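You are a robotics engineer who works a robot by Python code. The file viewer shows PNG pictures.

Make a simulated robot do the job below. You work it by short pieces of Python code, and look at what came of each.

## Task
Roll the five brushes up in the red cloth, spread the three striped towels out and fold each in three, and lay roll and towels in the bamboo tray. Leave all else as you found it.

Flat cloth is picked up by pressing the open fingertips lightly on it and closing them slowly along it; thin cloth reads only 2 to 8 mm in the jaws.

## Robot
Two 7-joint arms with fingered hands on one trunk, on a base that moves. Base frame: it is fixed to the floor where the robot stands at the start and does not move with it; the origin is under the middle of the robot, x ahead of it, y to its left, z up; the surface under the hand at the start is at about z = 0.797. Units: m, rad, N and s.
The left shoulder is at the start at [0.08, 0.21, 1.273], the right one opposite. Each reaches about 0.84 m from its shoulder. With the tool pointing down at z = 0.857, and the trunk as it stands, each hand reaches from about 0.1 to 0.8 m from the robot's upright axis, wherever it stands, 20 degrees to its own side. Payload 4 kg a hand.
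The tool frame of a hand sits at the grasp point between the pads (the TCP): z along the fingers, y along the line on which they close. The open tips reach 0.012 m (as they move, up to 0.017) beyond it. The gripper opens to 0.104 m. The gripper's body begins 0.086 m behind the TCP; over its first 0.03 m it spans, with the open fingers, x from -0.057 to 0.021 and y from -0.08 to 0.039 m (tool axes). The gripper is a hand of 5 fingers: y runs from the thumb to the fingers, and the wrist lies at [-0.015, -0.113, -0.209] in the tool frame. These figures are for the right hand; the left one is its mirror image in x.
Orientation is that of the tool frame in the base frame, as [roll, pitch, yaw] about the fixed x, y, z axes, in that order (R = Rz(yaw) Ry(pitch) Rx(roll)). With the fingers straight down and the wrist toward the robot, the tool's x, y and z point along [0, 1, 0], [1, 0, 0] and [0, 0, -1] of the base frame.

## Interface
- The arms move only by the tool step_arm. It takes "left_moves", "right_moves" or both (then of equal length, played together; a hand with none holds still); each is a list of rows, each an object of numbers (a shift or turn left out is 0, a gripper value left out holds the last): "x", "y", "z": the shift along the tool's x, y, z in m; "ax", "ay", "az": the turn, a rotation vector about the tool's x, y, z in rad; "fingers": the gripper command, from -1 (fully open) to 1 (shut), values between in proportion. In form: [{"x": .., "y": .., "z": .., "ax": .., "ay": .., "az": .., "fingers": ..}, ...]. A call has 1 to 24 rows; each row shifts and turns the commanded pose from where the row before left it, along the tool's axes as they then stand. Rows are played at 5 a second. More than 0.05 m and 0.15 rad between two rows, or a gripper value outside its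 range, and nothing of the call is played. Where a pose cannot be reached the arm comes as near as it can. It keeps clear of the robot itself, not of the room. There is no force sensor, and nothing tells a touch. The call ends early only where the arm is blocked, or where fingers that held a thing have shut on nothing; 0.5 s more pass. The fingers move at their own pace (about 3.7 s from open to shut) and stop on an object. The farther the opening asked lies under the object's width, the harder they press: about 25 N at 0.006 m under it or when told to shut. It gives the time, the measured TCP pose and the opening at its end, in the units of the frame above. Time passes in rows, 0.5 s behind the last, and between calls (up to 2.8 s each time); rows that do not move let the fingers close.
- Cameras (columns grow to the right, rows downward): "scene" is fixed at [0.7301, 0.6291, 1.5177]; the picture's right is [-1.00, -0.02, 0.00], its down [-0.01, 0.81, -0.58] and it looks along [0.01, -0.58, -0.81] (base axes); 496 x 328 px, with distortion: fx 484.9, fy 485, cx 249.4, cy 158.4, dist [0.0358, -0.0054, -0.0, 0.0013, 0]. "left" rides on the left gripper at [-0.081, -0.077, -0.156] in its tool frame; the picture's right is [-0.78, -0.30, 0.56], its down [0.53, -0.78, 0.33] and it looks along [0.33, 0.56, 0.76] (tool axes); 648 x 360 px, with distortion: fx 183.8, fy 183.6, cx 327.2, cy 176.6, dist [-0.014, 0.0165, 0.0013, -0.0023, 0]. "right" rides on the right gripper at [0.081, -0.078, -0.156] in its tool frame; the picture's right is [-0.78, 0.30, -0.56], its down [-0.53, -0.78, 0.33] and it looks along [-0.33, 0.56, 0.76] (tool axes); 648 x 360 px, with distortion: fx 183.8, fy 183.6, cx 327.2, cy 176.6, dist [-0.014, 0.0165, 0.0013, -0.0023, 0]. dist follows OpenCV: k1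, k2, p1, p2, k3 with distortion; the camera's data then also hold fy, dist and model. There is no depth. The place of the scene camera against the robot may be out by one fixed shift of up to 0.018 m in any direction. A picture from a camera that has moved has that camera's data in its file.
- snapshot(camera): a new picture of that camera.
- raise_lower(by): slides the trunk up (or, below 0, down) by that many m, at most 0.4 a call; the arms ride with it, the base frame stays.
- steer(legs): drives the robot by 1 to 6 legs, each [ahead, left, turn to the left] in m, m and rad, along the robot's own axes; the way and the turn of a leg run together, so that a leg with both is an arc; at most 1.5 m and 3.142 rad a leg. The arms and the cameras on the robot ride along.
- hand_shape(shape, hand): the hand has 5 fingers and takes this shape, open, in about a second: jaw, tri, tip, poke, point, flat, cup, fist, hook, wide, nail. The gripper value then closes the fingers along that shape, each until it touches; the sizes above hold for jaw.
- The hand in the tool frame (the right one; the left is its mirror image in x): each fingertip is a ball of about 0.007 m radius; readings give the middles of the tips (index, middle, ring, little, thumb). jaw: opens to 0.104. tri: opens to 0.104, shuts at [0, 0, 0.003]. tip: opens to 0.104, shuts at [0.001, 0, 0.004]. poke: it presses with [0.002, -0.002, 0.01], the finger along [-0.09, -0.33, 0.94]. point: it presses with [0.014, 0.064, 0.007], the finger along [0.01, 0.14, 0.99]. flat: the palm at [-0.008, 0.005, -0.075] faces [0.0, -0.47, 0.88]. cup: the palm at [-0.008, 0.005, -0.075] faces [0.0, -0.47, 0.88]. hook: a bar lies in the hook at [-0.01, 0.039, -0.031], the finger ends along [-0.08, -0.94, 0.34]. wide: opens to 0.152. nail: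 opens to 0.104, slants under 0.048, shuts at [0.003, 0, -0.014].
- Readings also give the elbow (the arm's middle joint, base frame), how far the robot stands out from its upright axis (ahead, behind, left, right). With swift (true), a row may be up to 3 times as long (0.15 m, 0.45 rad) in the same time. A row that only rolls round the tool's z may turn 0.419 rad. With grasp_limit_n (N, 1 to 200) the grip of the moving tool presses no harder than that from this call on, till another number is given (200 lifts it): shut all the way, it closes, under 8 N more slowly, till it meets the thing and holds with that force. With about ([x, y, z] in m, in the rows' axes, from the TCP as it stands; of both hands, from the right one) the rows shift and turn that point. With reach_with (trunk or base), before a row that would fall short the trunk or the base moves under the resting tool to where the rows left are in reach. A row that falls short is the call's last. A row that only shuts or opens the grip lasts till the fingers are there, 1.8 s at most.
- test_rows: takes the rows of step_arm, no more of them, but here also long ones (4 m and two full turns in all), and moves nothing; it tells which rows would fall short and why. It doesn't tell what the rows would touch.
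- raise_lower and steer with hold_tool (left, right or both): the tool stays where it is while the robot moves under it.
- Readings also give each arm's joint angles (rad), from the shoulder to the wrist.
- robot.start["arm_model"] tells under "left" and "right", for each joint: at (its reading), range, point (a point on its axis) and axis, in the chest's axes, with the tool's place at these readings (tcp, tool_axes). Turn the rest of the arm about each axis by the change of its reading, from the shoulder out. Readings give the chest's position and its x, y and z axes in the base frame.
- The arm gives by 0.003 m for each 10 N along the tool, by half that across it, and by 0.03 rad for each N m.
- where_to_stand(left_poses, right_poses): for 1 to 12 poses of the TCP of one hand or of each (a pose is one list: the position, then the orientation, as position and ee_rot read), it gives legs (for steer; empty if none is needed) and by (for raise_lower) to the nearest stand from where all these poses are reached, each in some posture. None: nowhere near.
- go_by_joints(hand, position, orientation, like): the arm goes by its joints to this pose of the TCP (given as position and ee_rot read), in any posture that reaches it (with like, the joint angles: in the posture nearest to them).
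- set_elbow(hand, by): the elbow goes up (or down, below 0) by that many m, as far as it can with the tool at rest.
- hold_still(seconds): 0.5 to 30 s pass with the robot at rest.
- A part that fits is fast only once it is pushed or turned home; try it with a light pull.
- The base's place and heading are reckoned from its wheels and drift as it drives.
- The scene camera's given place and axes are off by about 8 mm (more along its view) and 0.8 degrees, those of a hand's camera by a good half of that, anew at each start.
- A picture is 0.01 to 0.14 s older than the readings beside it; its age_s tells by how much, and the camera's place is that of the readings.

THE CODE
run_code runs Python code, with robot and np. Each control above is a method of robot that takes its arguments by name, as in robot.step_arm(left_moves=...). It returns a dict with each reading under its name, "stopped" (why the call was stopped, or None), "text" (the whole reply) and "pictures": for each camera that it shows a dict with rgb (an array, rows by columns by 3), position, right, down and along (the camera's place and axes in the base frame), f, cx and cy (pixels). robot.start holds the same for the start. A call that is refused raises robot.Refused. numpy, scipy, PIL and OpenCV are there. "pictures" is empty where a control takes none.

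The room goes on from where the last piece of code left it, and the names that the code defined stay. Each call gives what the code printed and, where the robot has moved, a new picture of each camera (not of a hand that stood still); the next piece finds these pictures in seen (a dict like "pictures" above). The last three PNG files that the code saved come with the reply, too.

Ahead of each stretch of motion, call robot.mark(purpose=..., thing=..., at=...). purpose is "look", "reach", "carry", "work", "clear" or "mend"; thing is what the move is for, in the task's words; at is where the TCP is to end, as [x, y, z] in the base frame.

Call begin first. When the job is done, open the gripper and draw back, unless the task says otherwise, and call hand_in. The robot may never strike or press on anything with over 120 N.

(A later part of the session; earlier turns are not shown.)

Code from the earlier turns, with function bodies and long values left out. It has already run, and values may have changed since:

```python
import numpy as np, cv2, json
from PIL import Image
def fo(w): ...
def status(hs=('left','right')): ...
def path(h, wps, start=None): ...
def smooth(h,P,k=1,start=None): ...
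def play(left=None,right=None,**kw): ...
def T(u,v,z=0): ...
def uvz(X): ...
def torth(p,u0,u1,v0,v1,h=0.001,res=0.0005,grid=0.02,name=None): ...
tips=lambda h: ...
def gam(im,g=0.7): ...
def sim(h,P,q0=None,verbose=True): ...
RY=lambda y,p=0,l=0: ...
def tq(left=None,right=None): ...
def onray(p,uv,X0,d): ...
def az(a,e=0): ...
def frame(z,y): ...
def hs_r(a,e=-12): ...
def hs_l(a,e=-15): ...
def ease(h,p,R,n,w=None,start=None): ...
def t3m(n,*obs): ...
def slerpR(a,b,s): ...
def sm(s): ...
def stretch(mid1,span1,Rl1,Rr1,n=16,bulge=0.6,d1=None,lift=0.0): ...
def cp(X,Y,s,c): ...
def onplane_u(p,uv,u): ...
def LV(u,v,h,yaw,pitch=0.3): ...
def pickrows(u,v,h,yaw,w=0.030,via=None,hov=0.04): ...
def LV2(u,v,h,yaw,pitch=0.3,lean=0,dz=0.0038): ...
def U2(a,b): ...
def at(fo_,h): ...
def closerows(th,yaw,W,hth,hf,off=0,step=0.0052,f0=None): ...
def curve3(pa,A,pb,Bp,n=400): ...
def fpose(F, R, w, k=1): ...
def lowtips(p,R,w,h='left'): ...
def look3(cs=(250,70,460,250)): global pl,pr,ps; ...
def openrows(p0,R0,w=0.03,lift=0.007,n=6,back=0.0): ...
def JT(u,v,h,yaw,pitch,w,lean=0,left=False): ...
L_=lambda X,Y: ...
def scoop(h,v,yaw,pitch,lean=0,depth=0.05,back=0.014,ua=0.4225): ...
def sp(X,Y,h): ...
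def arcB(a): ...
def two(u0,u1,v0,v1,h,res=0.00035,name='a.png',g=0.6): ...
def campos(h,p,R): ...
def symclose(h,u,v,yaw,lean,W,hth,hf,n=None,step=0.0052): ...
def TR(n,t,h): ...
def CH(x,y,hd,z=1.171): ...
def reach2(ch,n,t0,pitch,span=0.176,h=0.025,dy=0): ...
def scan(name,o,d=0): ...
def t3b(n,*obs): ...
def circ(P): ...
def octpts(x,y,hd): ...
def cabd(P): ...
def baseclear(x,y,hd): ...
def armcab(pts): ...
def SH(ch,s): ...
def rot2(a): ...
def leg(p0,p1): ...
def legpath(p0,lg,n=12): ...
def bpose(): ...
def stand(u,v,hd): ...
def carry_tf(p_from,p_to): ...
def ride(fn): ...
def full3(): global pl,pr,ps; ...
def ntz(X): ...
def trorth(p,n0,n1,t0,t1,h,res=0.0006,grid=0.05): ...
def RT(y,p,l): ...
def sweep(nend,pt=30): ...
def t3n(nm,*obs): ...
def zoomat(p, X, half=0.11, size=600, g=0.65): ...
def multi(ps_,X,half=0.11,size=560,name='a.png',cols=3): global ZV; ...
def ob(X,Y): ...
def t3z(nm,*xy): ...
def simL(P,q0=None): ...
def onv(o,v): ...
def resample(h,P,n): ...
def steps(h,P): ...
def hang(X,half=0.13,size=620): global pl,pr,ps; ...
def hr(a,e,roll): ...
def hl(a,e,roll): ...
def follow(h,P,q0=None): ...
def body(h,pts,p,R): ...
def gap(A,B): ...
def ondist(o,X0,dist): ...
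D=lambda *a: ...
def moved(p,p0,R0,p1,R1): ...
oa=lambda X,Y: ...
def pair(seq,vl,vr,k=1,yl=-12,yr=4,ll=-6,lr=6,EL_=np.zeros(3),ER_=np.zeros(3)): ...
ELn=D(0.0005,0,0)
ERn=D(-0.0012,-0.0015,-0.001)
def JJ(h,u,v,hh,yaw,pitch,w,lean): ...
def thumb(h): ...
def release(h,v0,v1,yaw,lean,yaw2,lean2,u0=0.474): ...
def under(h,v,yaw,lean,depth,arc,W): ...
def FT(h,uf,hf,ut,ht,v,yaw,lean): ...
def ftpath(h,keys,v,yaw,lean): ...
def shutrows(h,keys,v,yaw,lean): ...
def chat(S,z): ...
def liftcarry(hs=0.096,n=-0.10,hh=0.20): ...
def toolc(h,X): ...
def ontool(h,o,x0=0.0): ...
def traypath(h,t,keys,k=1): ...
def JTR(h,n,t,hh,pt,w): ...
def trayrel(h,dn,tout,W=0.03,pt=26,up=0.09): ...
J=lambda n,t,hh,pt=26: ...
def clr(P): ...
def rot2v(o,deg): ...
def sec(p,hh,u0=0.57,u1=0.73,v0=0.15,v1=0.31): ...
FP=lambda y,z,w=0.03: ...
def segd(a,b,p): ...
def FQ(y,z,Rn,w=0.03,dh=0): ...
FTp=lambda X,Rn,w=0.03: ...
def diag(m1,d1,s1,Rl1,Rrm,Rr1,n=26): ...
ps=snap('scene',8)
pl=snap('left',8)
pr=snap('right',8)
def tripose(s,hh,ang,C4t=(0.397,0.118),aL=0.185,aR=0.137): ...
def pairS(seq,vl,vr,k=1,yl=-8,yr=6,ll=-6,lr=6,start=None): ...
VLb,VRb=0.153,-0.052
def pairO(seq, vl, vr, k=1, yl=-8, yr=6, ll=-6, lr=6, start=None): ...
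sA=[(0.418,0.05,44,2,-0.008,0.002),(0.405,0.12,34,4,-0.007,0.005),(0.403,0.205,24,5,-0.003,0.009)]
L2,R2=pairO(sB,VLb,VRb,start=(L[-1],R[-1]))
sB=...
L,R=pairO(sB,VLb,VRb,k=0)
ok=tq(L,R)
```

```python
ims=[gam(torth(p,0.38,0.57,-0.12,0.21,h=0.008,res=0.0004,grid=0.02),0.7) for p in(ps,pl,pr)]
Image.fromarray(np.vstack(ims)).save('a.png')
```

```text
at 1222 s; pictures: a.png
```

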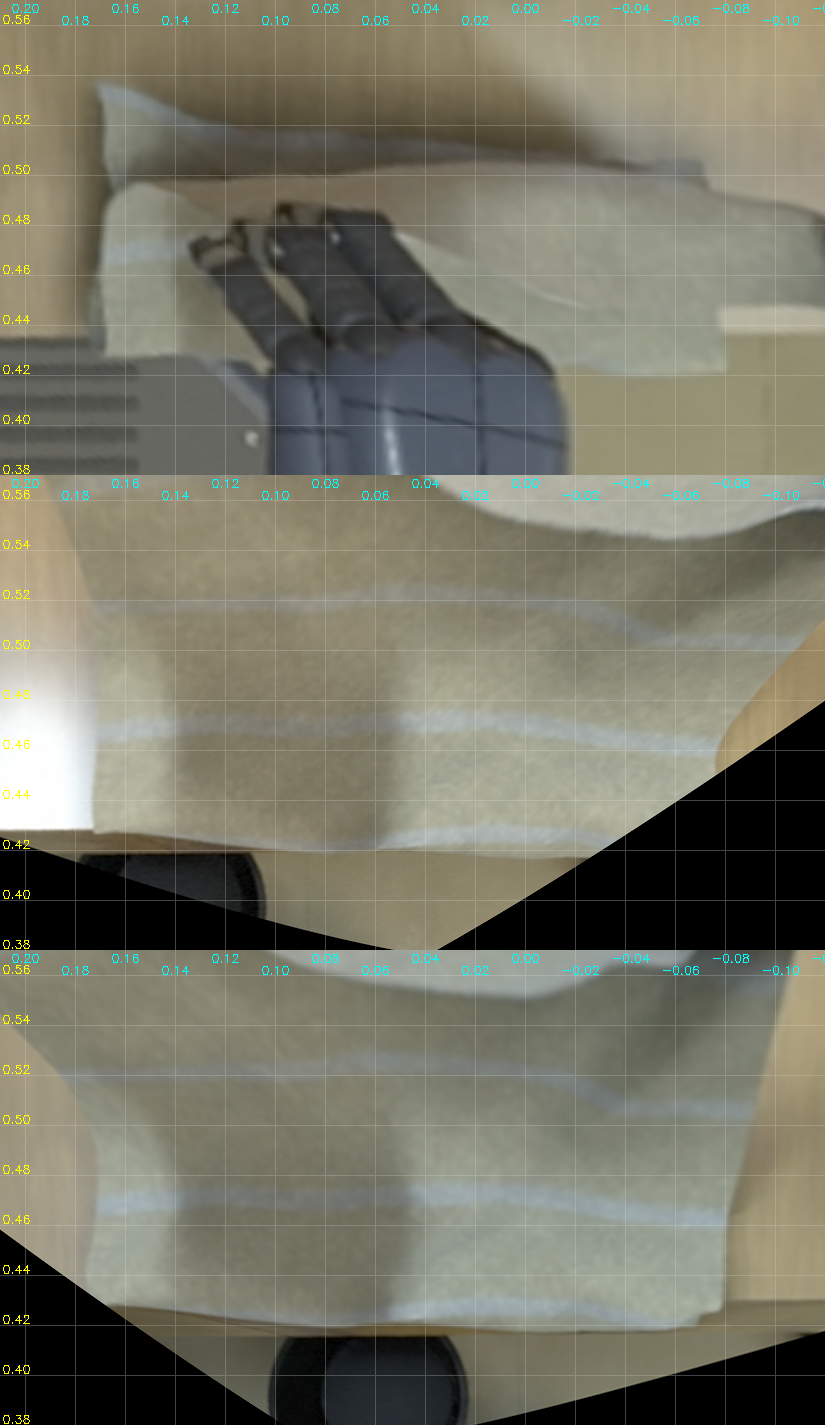

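```python
sC=[(0.528,0.104,15,2,0.003,0.010),(0.531,0.090,19,2,0.002,0.011),(0.518,0.078,27,2,-0.001,0.011),(0.492,0.064,35,2,-0.005,0.008),(0.464,0.046,42,3,-0.009,0.004),(0.447,0.032,45,2,-0.010,0.001),(0.440,0.027,45,1,-0.010,0.0)]
L,R=pairO(sC,VLb,VRb,k=1);ok=tq(L,R);print(ok,steps('left',L),steps('right',R));sim('right',R);simL(L);assert ok[0]
robot.mark(purpose='work',thing='fold the beige striped towel in three',at=list(map(float,L[-1][0])))
play(left=L,right=R,grasp_limit_n=18);status()
look3((320,70,496,250))
```

```text
(True, 'every row is in reach') (0.016, 0.07) (0.014, 0.07)
err 0.0000 bottle 0.104 margin 0.64 elbow_h 0.08 q [ 0.45 -0.51 -0.65  1.82 -0.47  0.02  0.24]
L err 0.0001 cab 0.212 margin 0.56 elbow [-0.09  0.19  0.12] [ 0.06 -0.5   0.04  1.91  1.66 -0.33 -1.61]
left p [0.4086 0.2014 0.8232] err mm [-0.8  0.8 -0.8] rot [0.3 0.1 0. ] open 0.0 elbow [-0.112, 0.194, 0.92] q [-0.035, -0.508, 0.094, 1.911, 1.681, -0.278, -1.604]
right p [0.4434 0.0019 0.8227] err mm [-0.7  2.1 -2.3] rot [0.2 0.4 0.4] open 0.0 elbow [-0.057, -0.168, 0.918] q [0.445, -0.508, -0.649, 1.819, -0.337, 0.024, 0.119]
t 1226.3 stopped None chest [-0.0043, -0.0082, 1.1727]
at 1226 s; pictures: scene, right, left, a.png, b.png, c.png
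```

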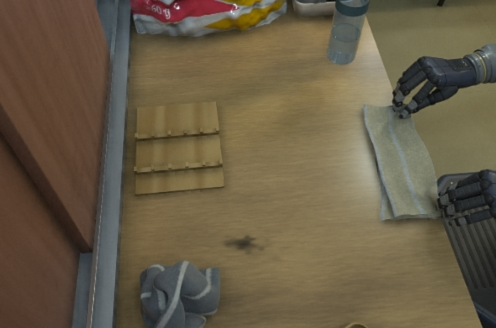

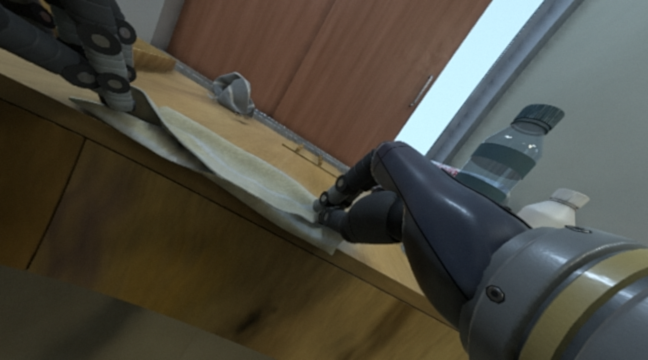

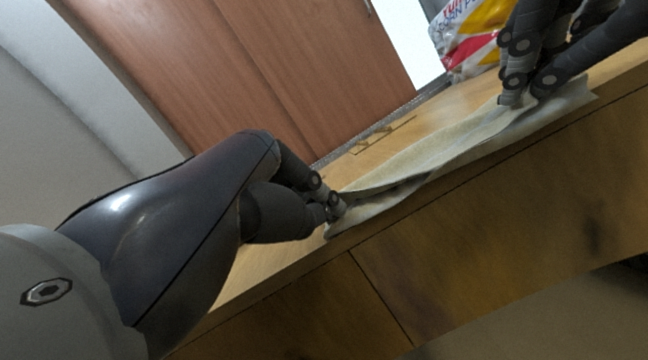

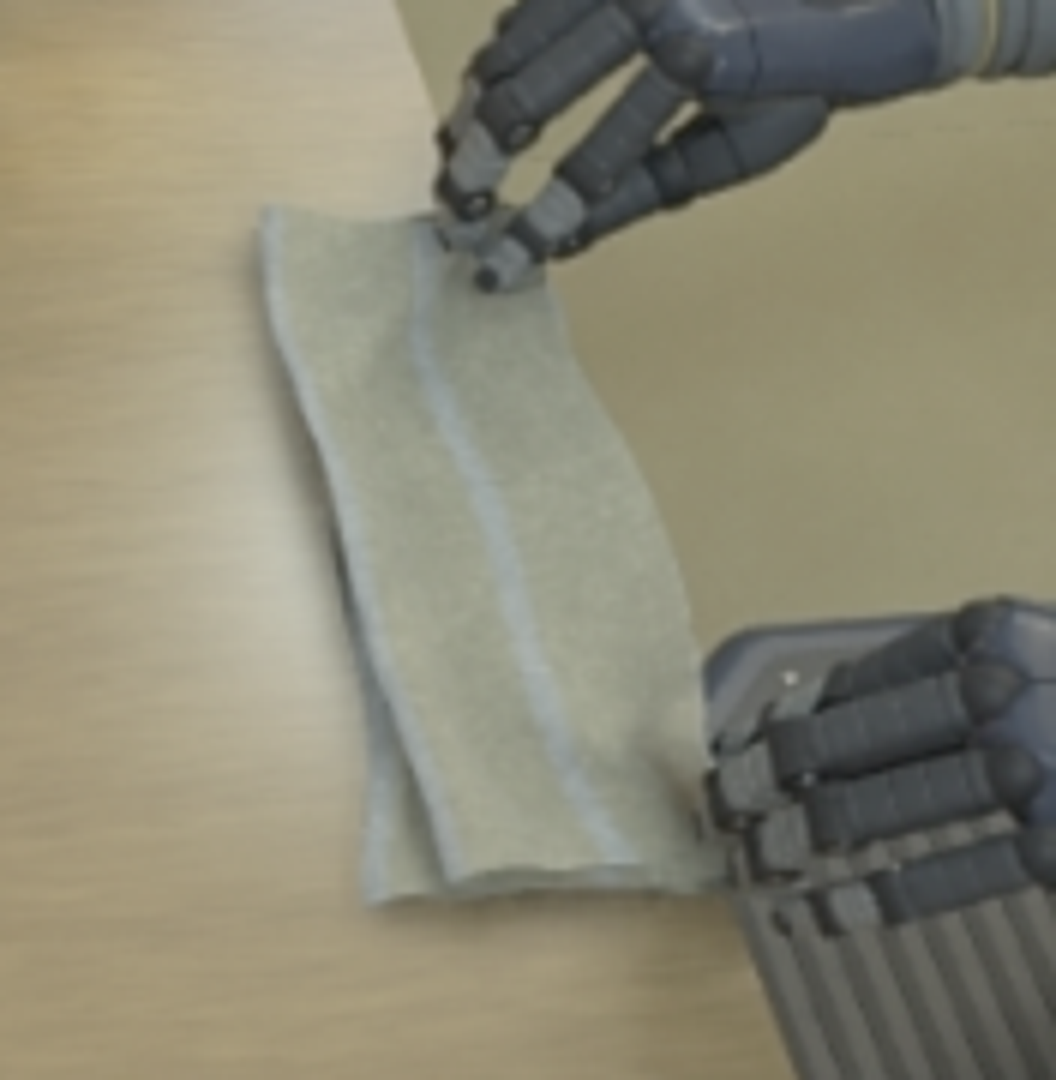

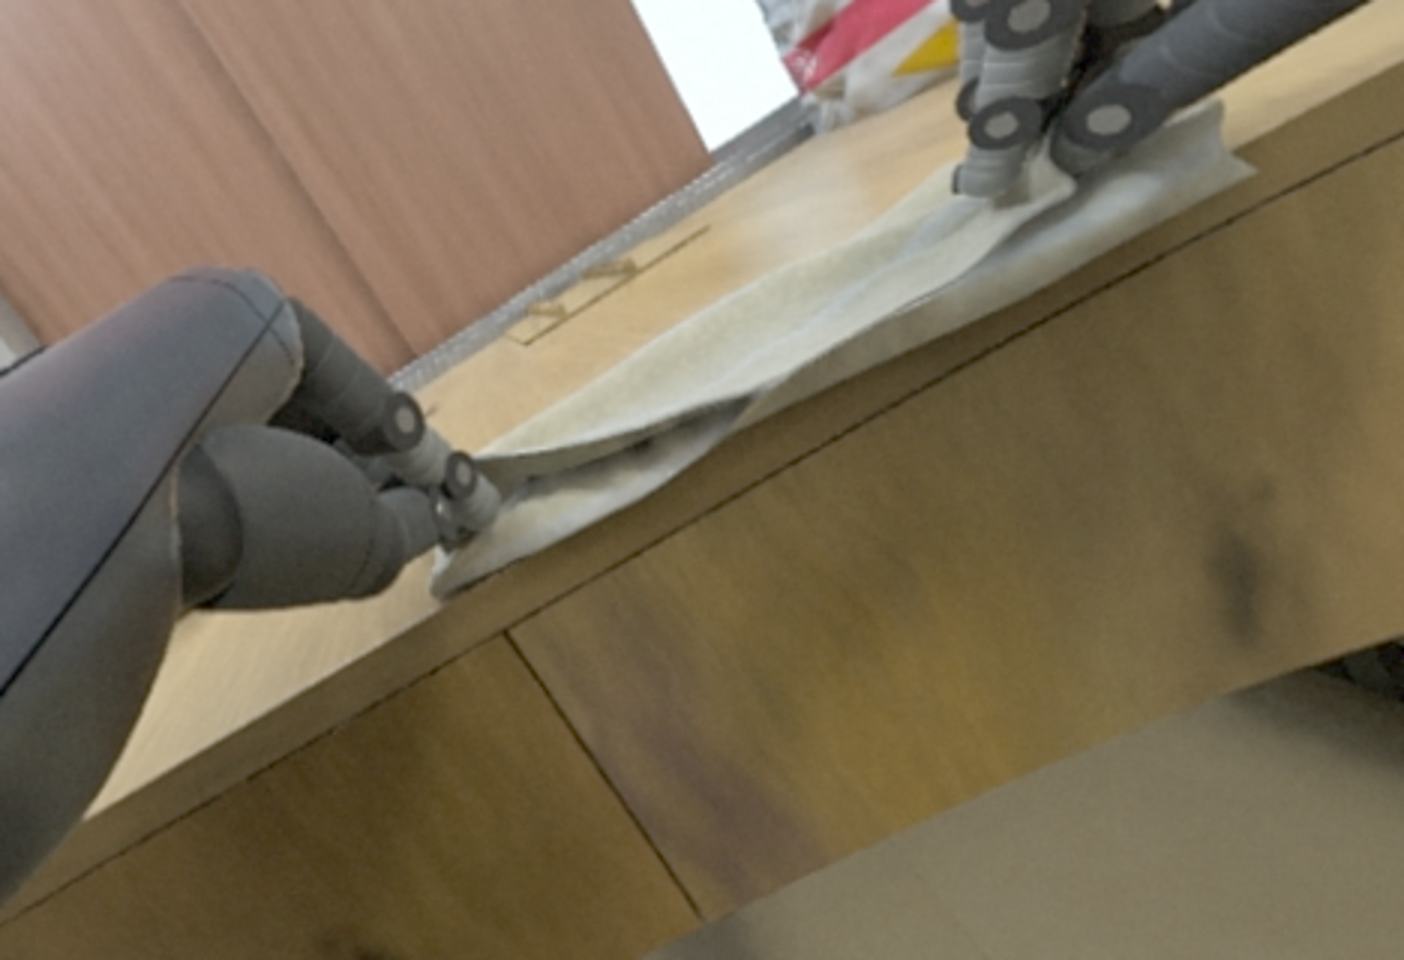

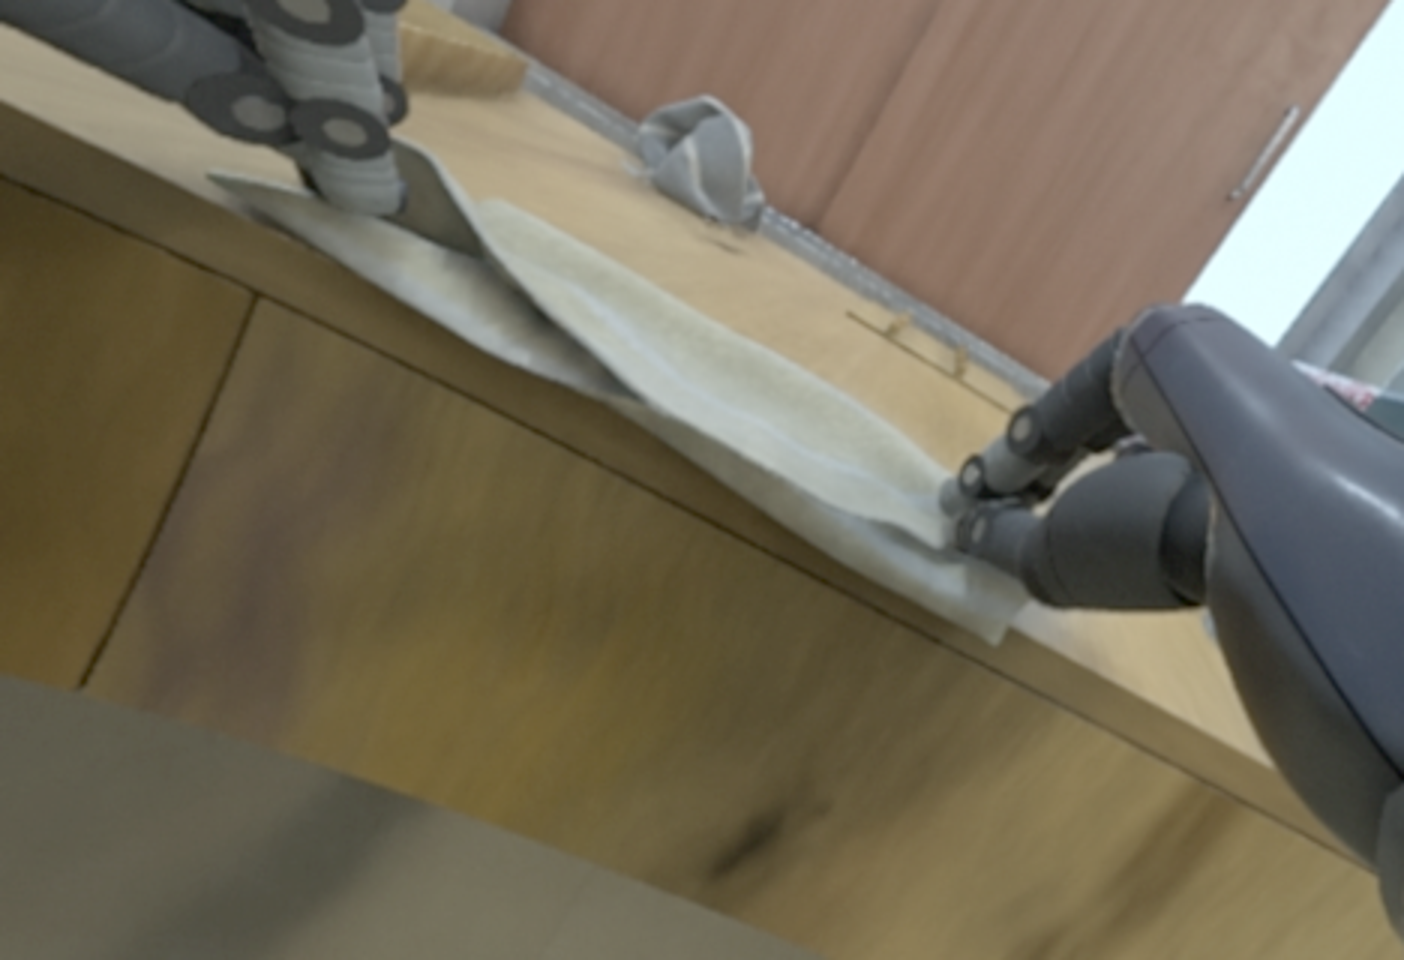

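```python
for h in('left','right'): print(h,thumb(h),[uvz(t+(ELn if h=='left' else ERn)).round(4) for t in tips(h)[:2]])
def ftv(h,keys,yaw,lean):
    # keys: uf,hf,ut,ht,v,rows
    P=[];a=np.array(keys[0][:5])
    for k in keys[1:]:
        b=np.array(k[:5]);n=k[5]
        for i in range(1,n+1):
            x=a+(b-a)*i/n;p,Q,f_=FT(h,*x[:4],x[4],yaw,lean);P.append((p,Q,min(f_,fo(0.0135))))
        a=b
    return P
kl=[(0.438,0.031,0.427,0.020,0.152),(0.437,0.033,0.416,0.019,0.152,2),(0.429,0.037,0.403,0.019,0.152,2),(0.420,0.042,0.390,0.021,0.150,2),(0.428,0.046,0.394,0.019,0.146,2),(0.441,0.036,0.403,0.004,0.143,3)]
kr=[(0.448,0.031,0.437,0.020,-0.052),(0.449,0.031,0.428,0.019,-0.052,2),(0.449,0.032,0.417,0.018,-0.052,2),(0.448,0.033,0.406,0.015,-0.051,2),(0.447,0.032,0.402,0.005,-0.049,2),(0.447,0.030,0.402,-0.006,-0.047,3)]
L=ftv('left',kl,-6,-6);R=ftv('right',kr,6,6)
ok=tq(L,R);print(ok,steps('left',L),steps('right',R));sim('right',R);simL(L)
for a,b in zip(L,R): print(uvz(a[0]).round(3),round((1-a[2])*0.052,4),uvz(b[0]).round(3),round((1-b[2])*0.052,4))
```

```text
left [0.432  0.1528 0.0257] [array([0.4258, 0.144 , 0.0234]), array([0.4368, 0.164 , 0.0241])]
right [ 0.438  -0.0496  0.0196] [array([ 0.4409, -0.0388,  0.0239]), array([ 0.4482, -0.0582,  0.0239])]
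(True, 'every row is in reach') (0.006, 0.085) (0.003, 0.113)
err 0.0000 bottle 0.163 margin 0.57 elbow_h 0.10 q [ 0.46 -0.55 -0.68  1.86 -0.39 -0.08  0.13]
L err 0.0001 cab 0.212 margin 0.49 elbow [-0.1   0.18  0.13] [ 0.12 -0.53 -0.06  1.96  1.3  -0.25 -1.3 ]
[0.427 0.152 0.029] 0.0135 [ 0.44  -0.05   0.029] 0.0135
[0.424 0.151 0.029] 0.0135 [ 0.438 -0.05   0.029] 0.0135
[0.419 0.151 0.03 ] 0.0138 [ 0.436 -0.05   0.029] 0.0149
[0.414 0.151 0.031] 0.017 [ 0.433 -0.049  0.029] 0.0203
[0.408 0.15  0.033] 0.0195 [ 0.43  -0.048  0.029] 0.0257
[0.403 0.149 0.035] 0.022 [ 0.427 -0.048  0.028] 0.0311
[0.406 0.147 0.035] 0.0254 [ 0.426 -0.047  0.026] 0.0344
[0.409 0.145 0.036] 0.0288 [ 0.424 -0.046  0.023] 0.0379
[0.412 0.144 0.031] 0.0309 [ 0.424 -0.045  0.02 ] 0.0395
[0.416 0.143 0.027] 0.033 [ 0.424 -0.044  0.018] 0.0412
[0.42  0.142 0.023] 0.0351 [ 0.424 -0.044  0.016] 0.043
at 1226 s; pictures: scene
```

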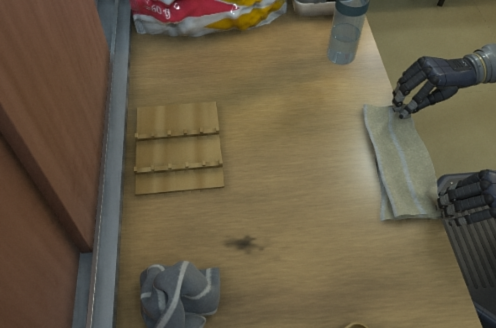

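```python
robot.mark(purpose='clear',thing='beige striped towel',at=list(map(float,L[-1][0])))
play(left=L,right=R,grasp_limit_n=18);status()
look3((320,70,496,250))
```

```text
left p [0.3999 0.1884 0.8191] err mm [-0.9  0.3 -0.9] rot [ 0.6 -0.1 -0.1] open 0.0324 elbow [-0.121, 0.208, 0.926] q [-0.112, -0.541, 0.059, 1.965, 1.129, -0.148, -1.04]
right p [0.4249 0.0073 0.8113] err mm [-1.1  2.7 -1.7] rot [0.1 0.5 0.4] open 0.0429 elbow [-0.068, -0.162, 0.927] q [0.461, -0.56, -0.679, 1.857, -0.38, -0.073, 0.131]
t 1228.9 stopped None chest [-0.0044, -0.0084, 1.1727]
at 1229 s; pictures: scene, right, left, a.png, b.png, c.png
```

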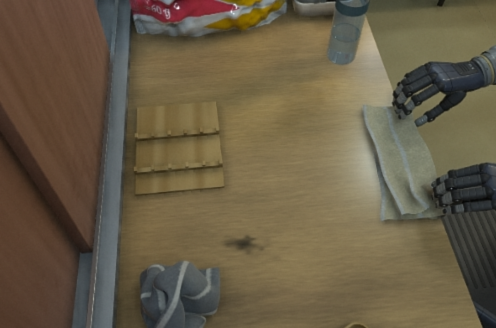

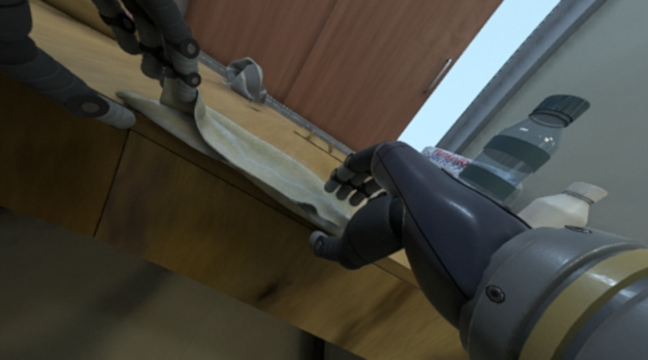

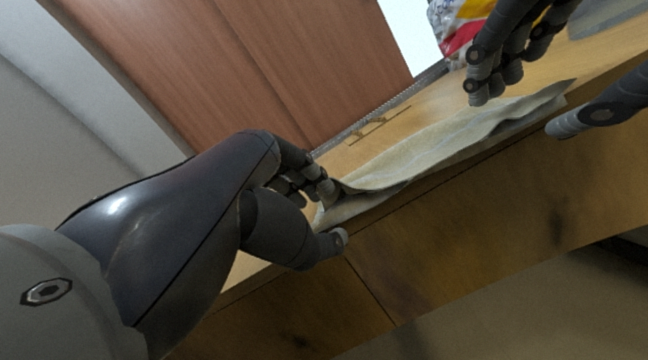

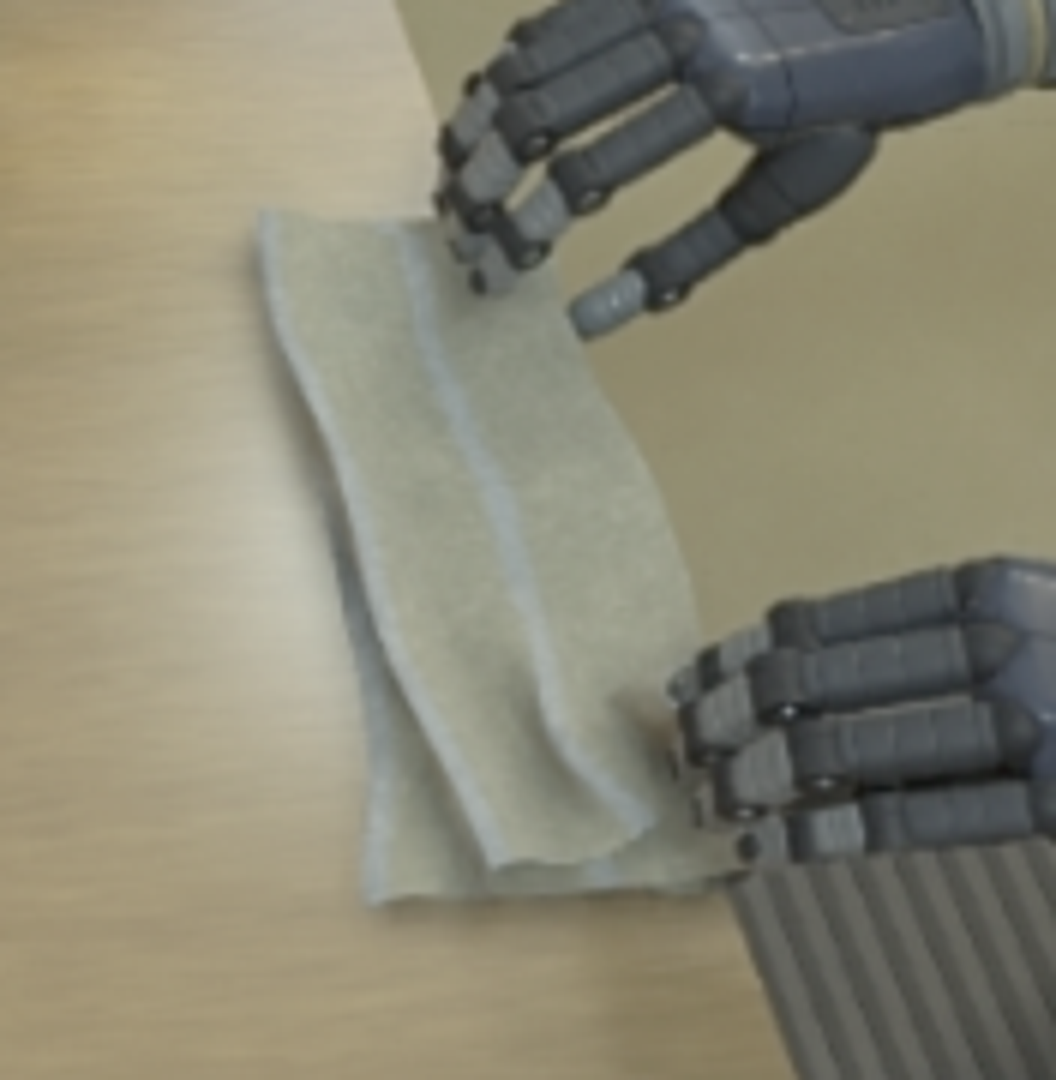

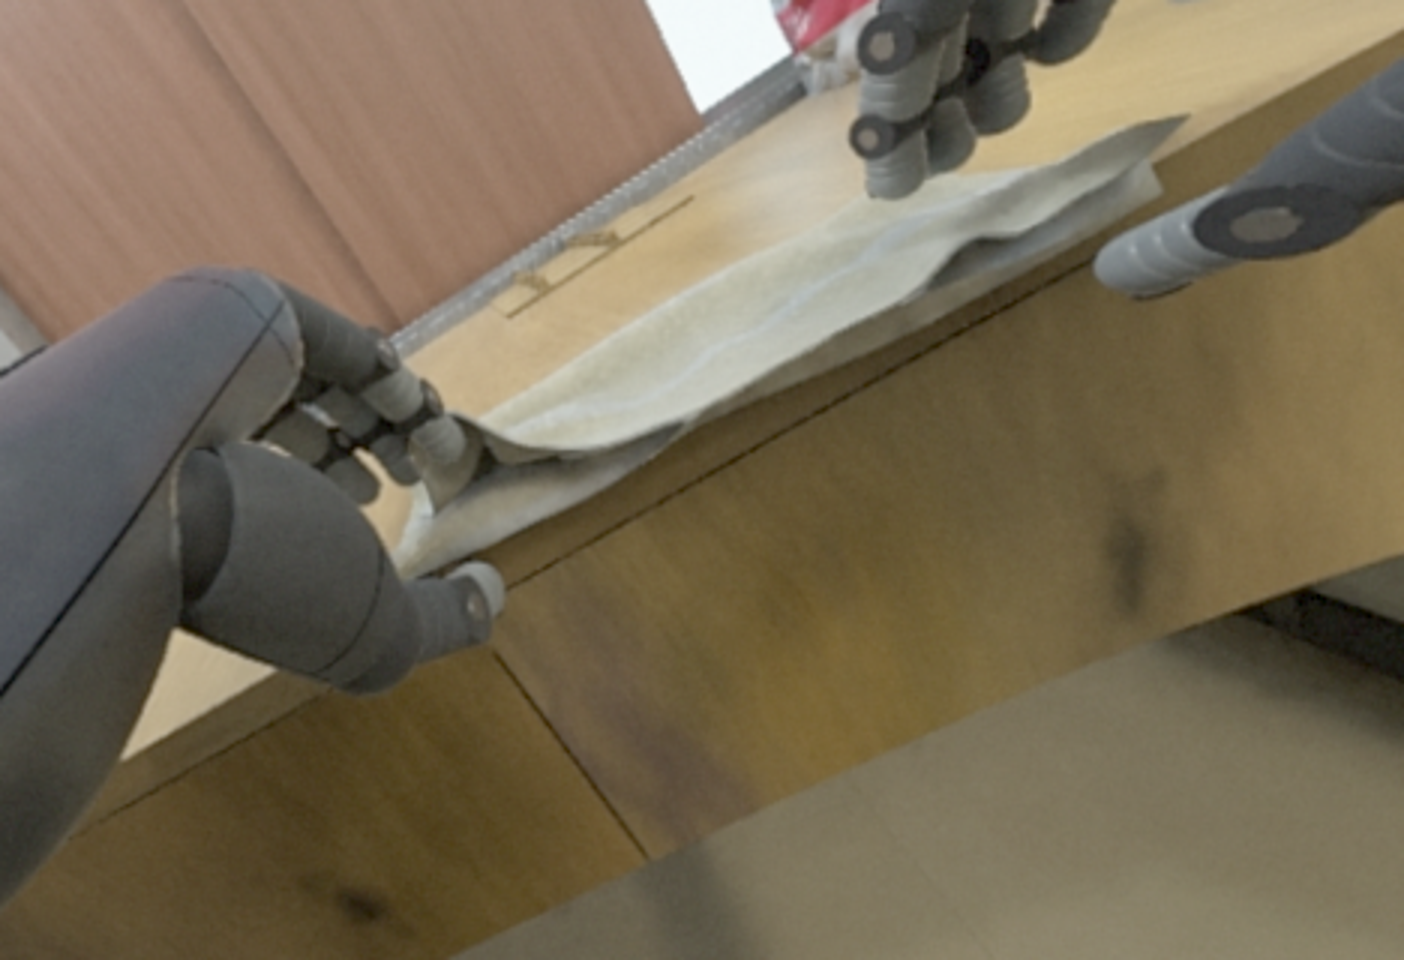

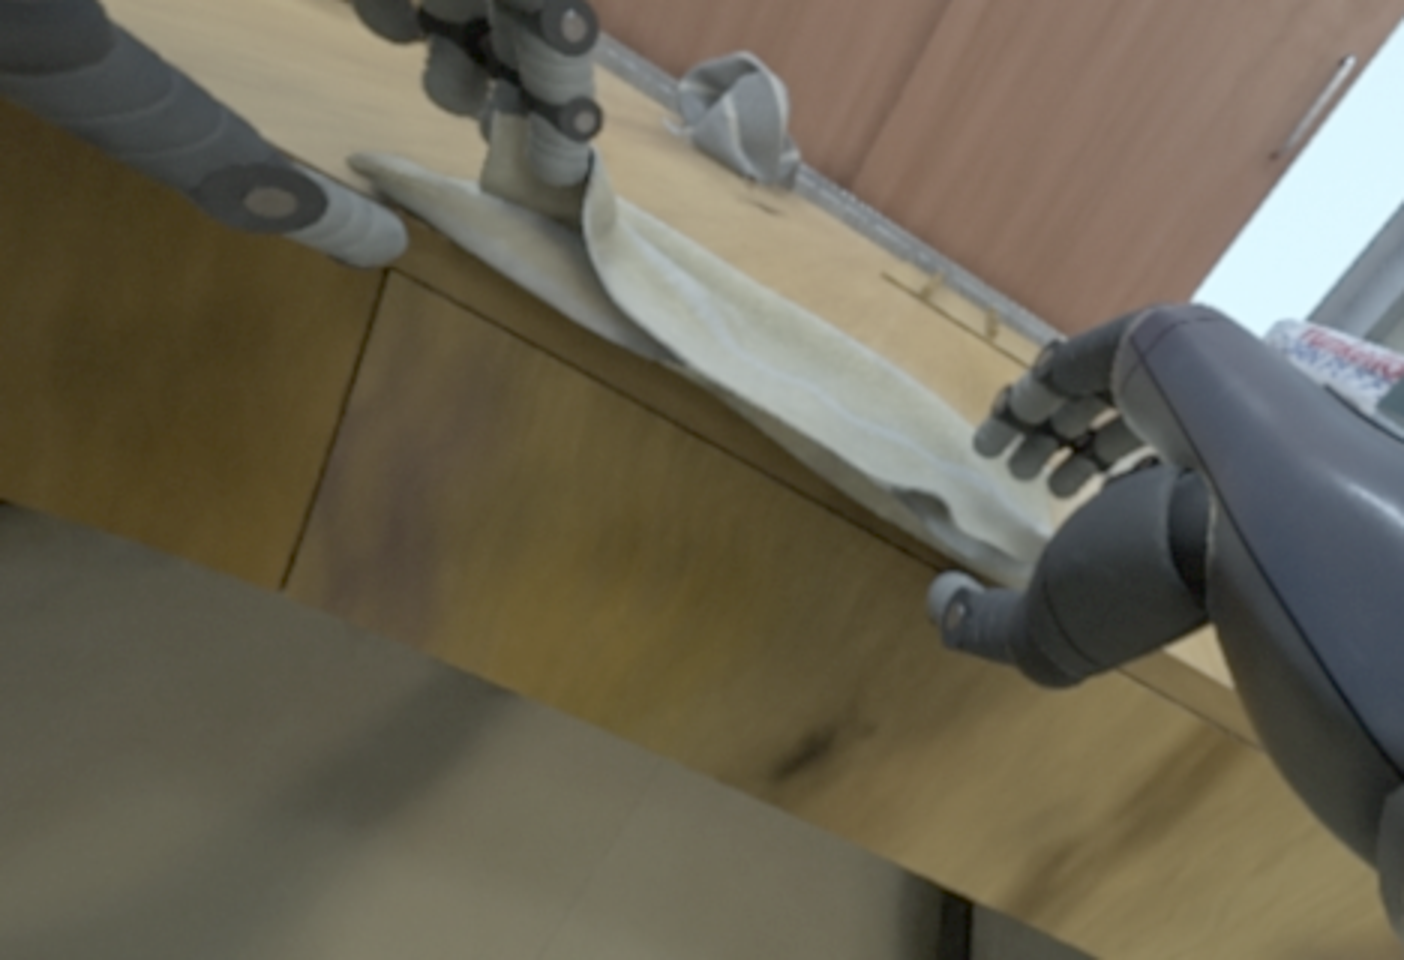

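```python
kr=[(0.447,0.030,0.402,-0.006,-0.047),(0.444,0.020,0.404,-0.017,-0.047,2),(0.443,0.013,0.411,-0.020,-0.047,2),(0.436,0.0122,0.414,-0.017,-0.047,2),(0.433,0.0118,0.417,-0.009,-0.047,2),(0.432,0.0112,0.4205,-0.001,-0.047,2)]
def shutv(h,keys,yaw,lean):
    P=ftv(h,keys,yaw,lean);return [(p,Q,f_ if f_<fo(0.0136) else 1.0) for p,Q,f_ in P]
R=shutv('right',kr,6,6);R+=[(R[-1][0],R[-1][1],1.0)]*1
kl=[(0.441,0.036,0.403,0.004,0.143),(0.440,0.030,0.400,0.002,0.150,4),(0.440,0.030,0.400,0.002,0.150,5),(0.439,0.028,0.398,0.002,0.172,3),(0.437,0.030,0.396,0.004,0.196,3),(0.437,0.042,0.396,0.014,0.203,2)]
L=ftv('left',kl,-6,-6)
ok=tq(L,R);print(ok,steps('left',L),steps('right',R));sim('right',R);simL(L)
for b in R: print(uvz(b[0]).round(3),round((1-b[2])*0.052,4))
assert ok[0] and max(steps('left',L)[1],steps('right',R)[1])<0.15
robot.mark(purpose='mend',thing='beige striped towel, corner caught between two fingers',at=list(map(float,L[-1][0])))
play(left=L,right=R,grasp_limit_n=18);status()
look3((320,70,496,250))
```

```text
(True, 'every row is in reach') (0.008, 0.022) (0.005, 0.072)
err 0.0000 bottle 0.187 margin 0.59 elbow_h 0.13 q [ 0.47 -0.56 -0.61  1.71 -0.38  0.27  0.11]
L err 0.0000 cab 0.208 margin 0.54 elbow [-0.08  0.18  0.12] [ 0.11 -0.48  0.19  2.03  1.07 -0.54 -0.98]
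[ 0.423 -0.044  0.011] 0.0414
[ 0.423 -0.044  0.005] 0.0399
[ 0.425 -0.044  0.003] 0.0356
[ 0.426 -0.044  0.   ] 0.0314
[ 0.425 -0.045  0.001] 0.0266
[ 0.424 -0.045  0.001] 0.022
[ 0.424 -0.045  0.003] 0.0168
[ 0.424 -0.045  0.005] 0.0
[ 0.424 -0.045  0.007] 0.0
[ 0.425 -0.045  0.009] 0.0
[ 0.425 -0.045  0.009] 0.0
left p [0.3874 0.2477 0.8278] err mm [-1.5  0.8 -0.3] rot [ 0.3 -0.2  0.2] open 0.0351 elbow [-0.102, 0.167, 0.917] q [0.134, -0.487, 0.173, 2.032, 1.082, -0.557, -0.995]
right p [0.4257 0.006  0.8068] err mm [-1.8  3.   1.1] rot [-0.1  0.3  0. ] open 0.0 elbow [-0.072, -0.159, 0.93] q [0.459, -0.571, -0.609, 1.714, -0.377, 0.281, 0.115]
t 1232.7 stopped None chest [-0.0051, -0.0081, 1.1732]
at 1233 s; pictures: scene, right, left, a.png, b.png, c.png
```

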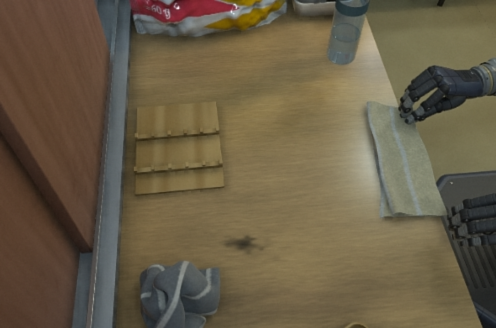

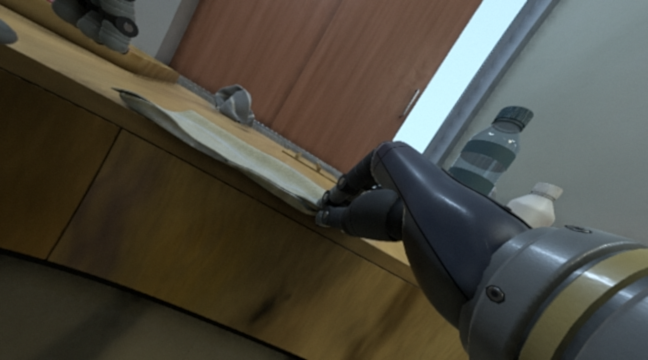

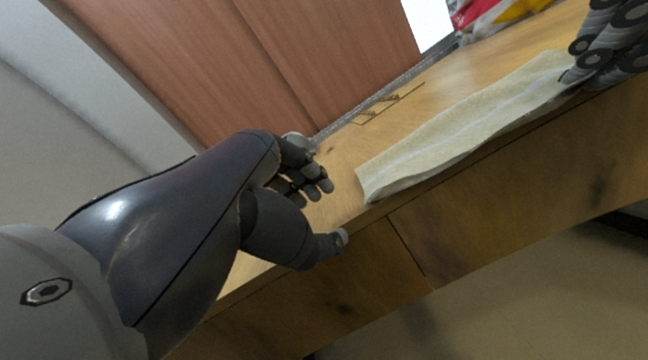

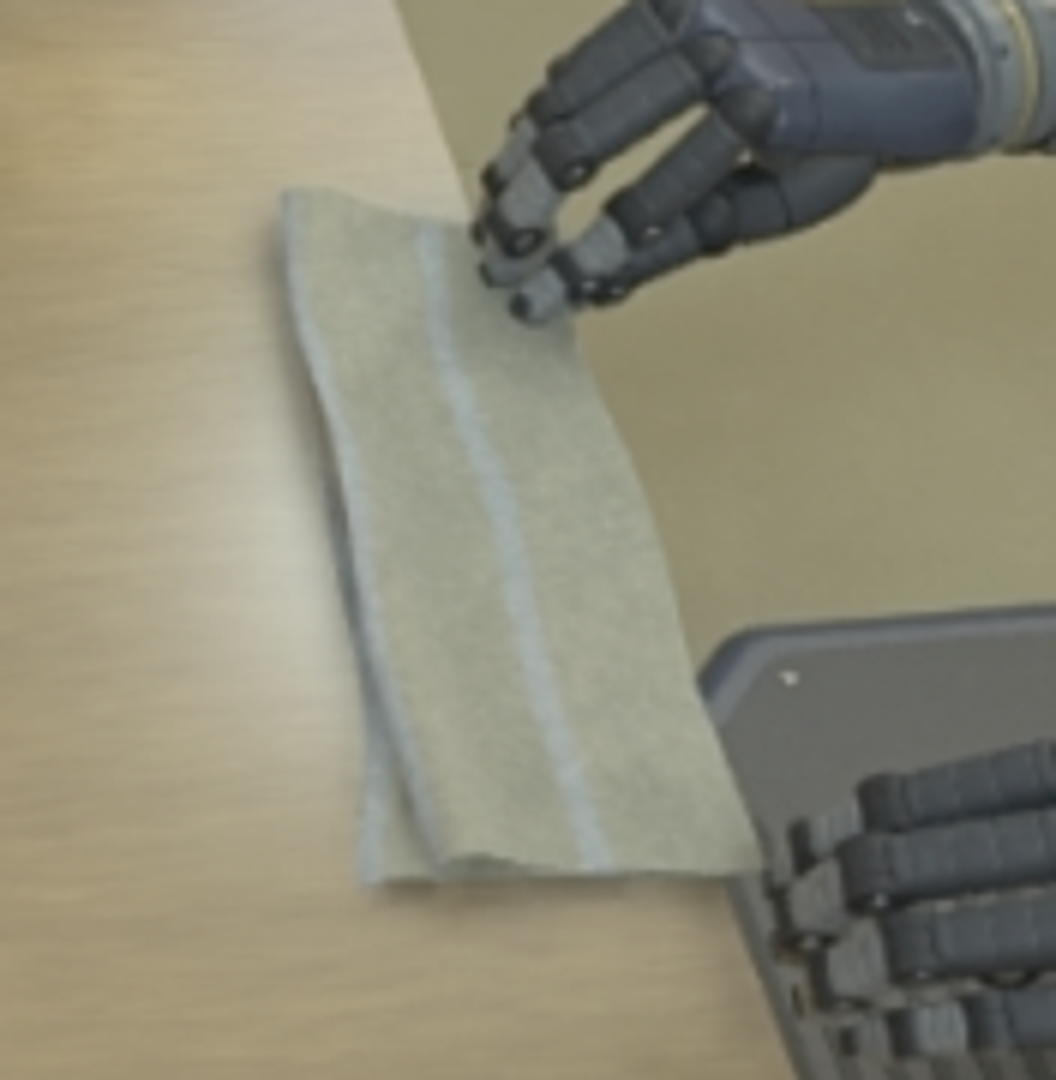

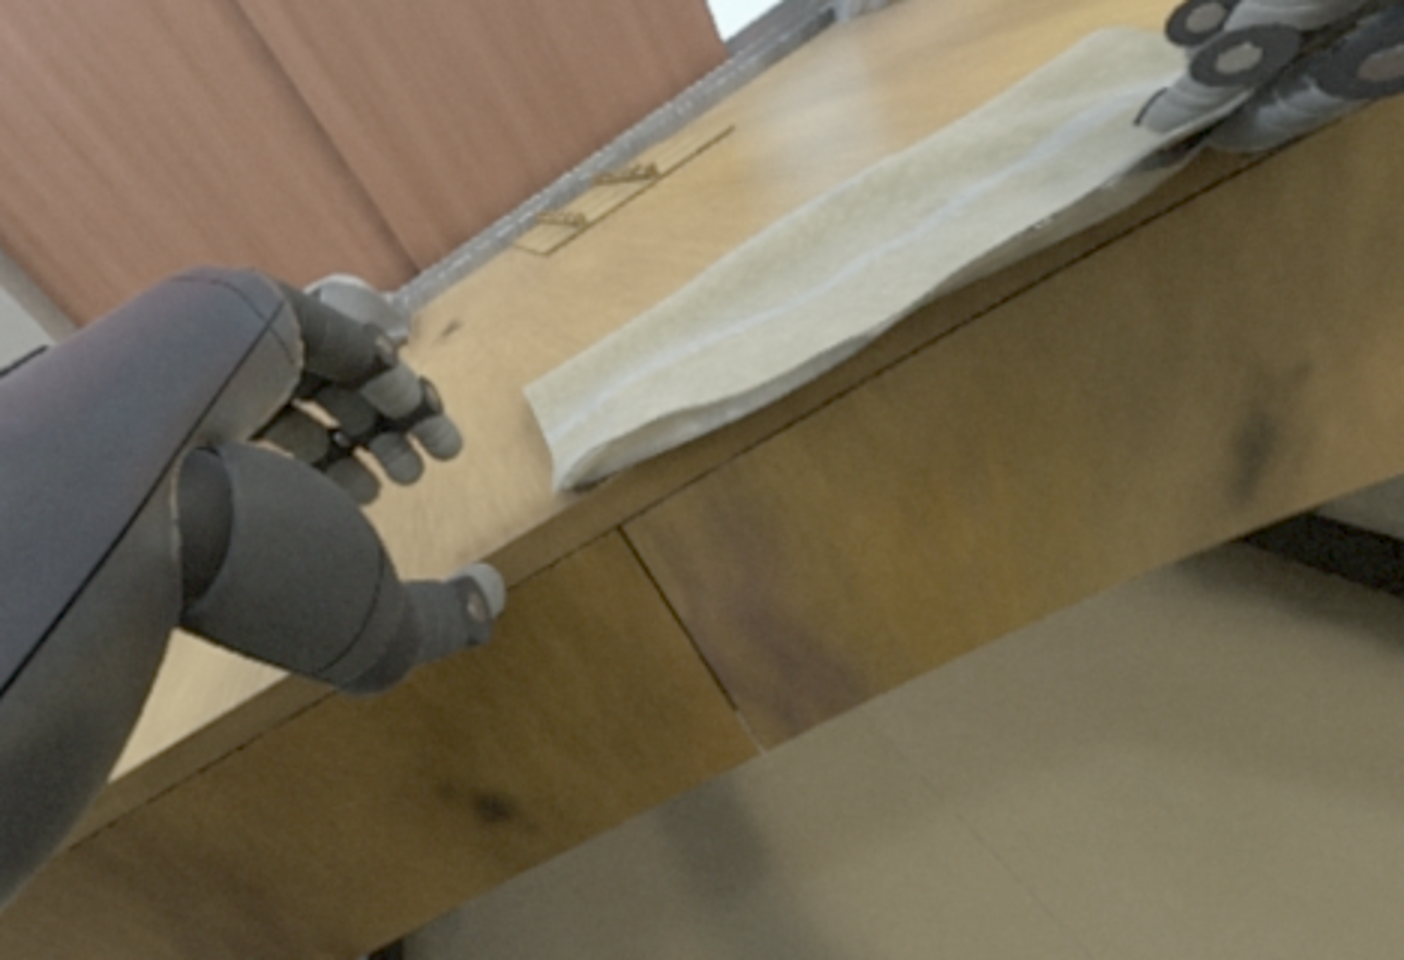

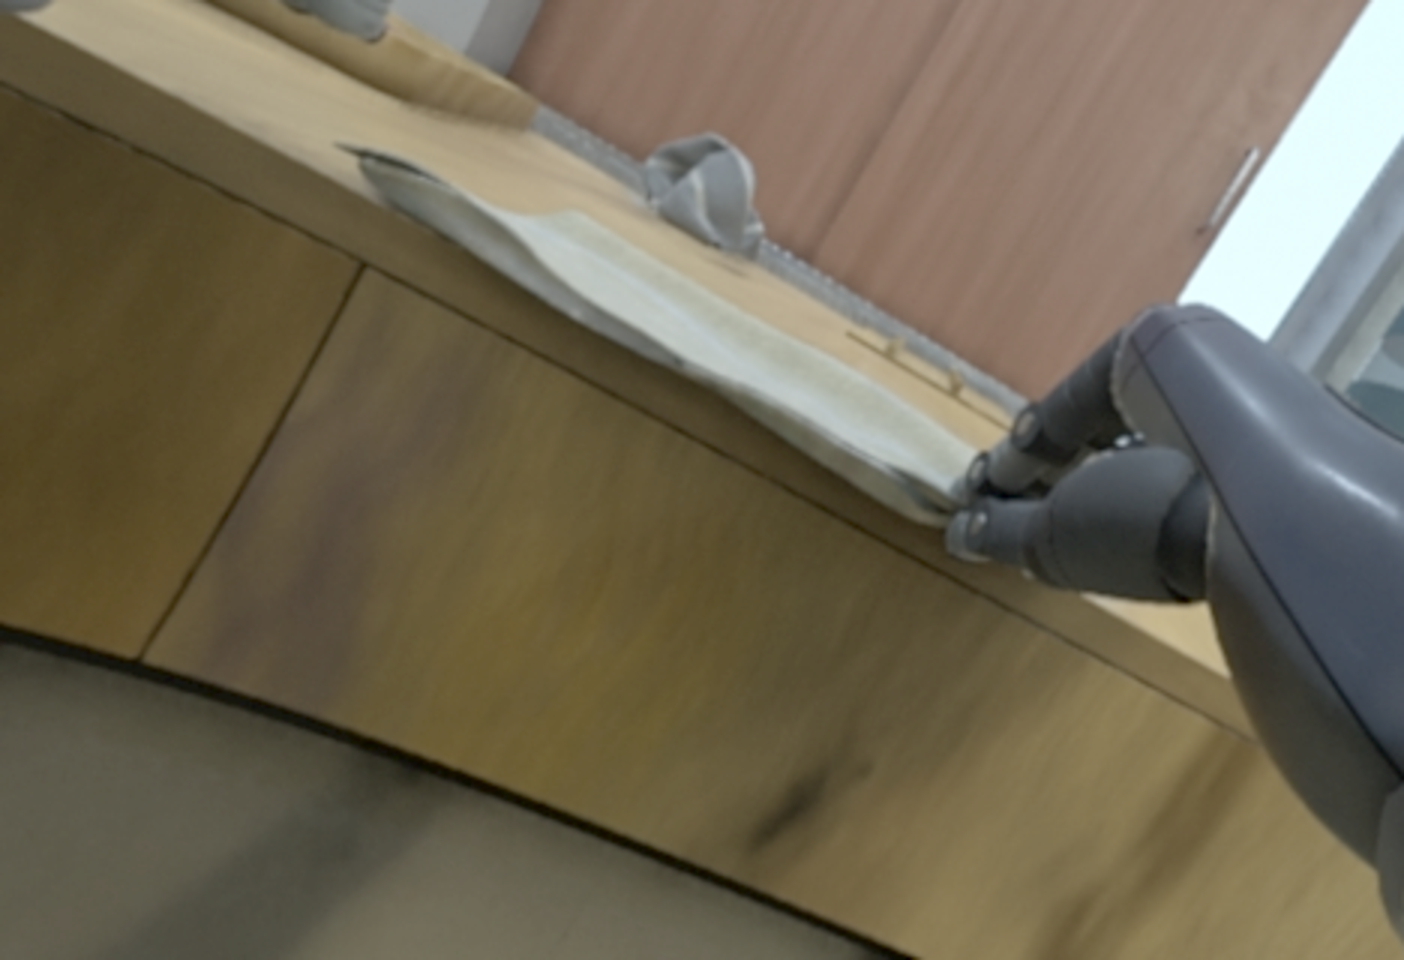

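```python
torth(ps,0.38,0.57,-0.12,0.21,h=0.01,res=0.0003,grid=0.02,name='b.png')
kl=[(0.437,0.042,0.396,0.014,0.203),(0.442,0.038,0.399,0.002,0.172,2),(0.447,0.030,0.402,-0.010,0.143,2),(0.449,0.020,0.409,-0.018,0.138,2),(0.449,0.0130,0.416,-0.019,0.138,2),(0.442,0.0122,0.416,-0.018,0.138,2),(0.435,0.0122,0.415,-0.015,0.138,2),(0.433,0.0118,0.417,-0.008,0.138,1),(0.432,0.0112,0.4205,-0.001,0.138,2)]
L=shutv('left',kl,-6,-6);L+=[(L[-1][0],L[-1][1],1.0)]*1
ok=tq(L);print(ok,steps('left',L));simL(L)
for b in L: print(uvz(b[0]).round(3),round((1-b[2])*0.052,4))
```

```text
(True, 'every row is in reach') (0.016, 0.051)
L err 0.0000 cab 0.212 margin 0.58 elbow [-0.09  0.13  0.13] [ 0.44 -0.55 -0.21  1.78  2.01 -0.49 -2.13]
[0.416 0.186 0.027] 0.0382
[0.418 0.17  0.023] 0.0415
[0.42  0.156 0.018] 0.0435
[0.422 0.141 0.013] 0.0456
[0.424 0.139 0.008] 0.0431
[0.426 0.136 0.004] 0.0406
[0.428 0.137 0.002] 0.036
[ 0.43   0.137 -0.   ] 0.0314
[ 0.428  0.137 -0.   ] 0.0283
[ 0.426  0.137 -0.   ] 0.0253
[0.424 0.137 0.   ] 0.0222
[0.422 0.138 0.001] 0.0192
[0.422 0.138 0.004] 0.0
[0.423 0.138 0.006] 0.0
[0.423 0.138 0.008] 0.0
[0.423 0.138 0.008] 0.0
at 1233 s; pictures: scene, b.png
```

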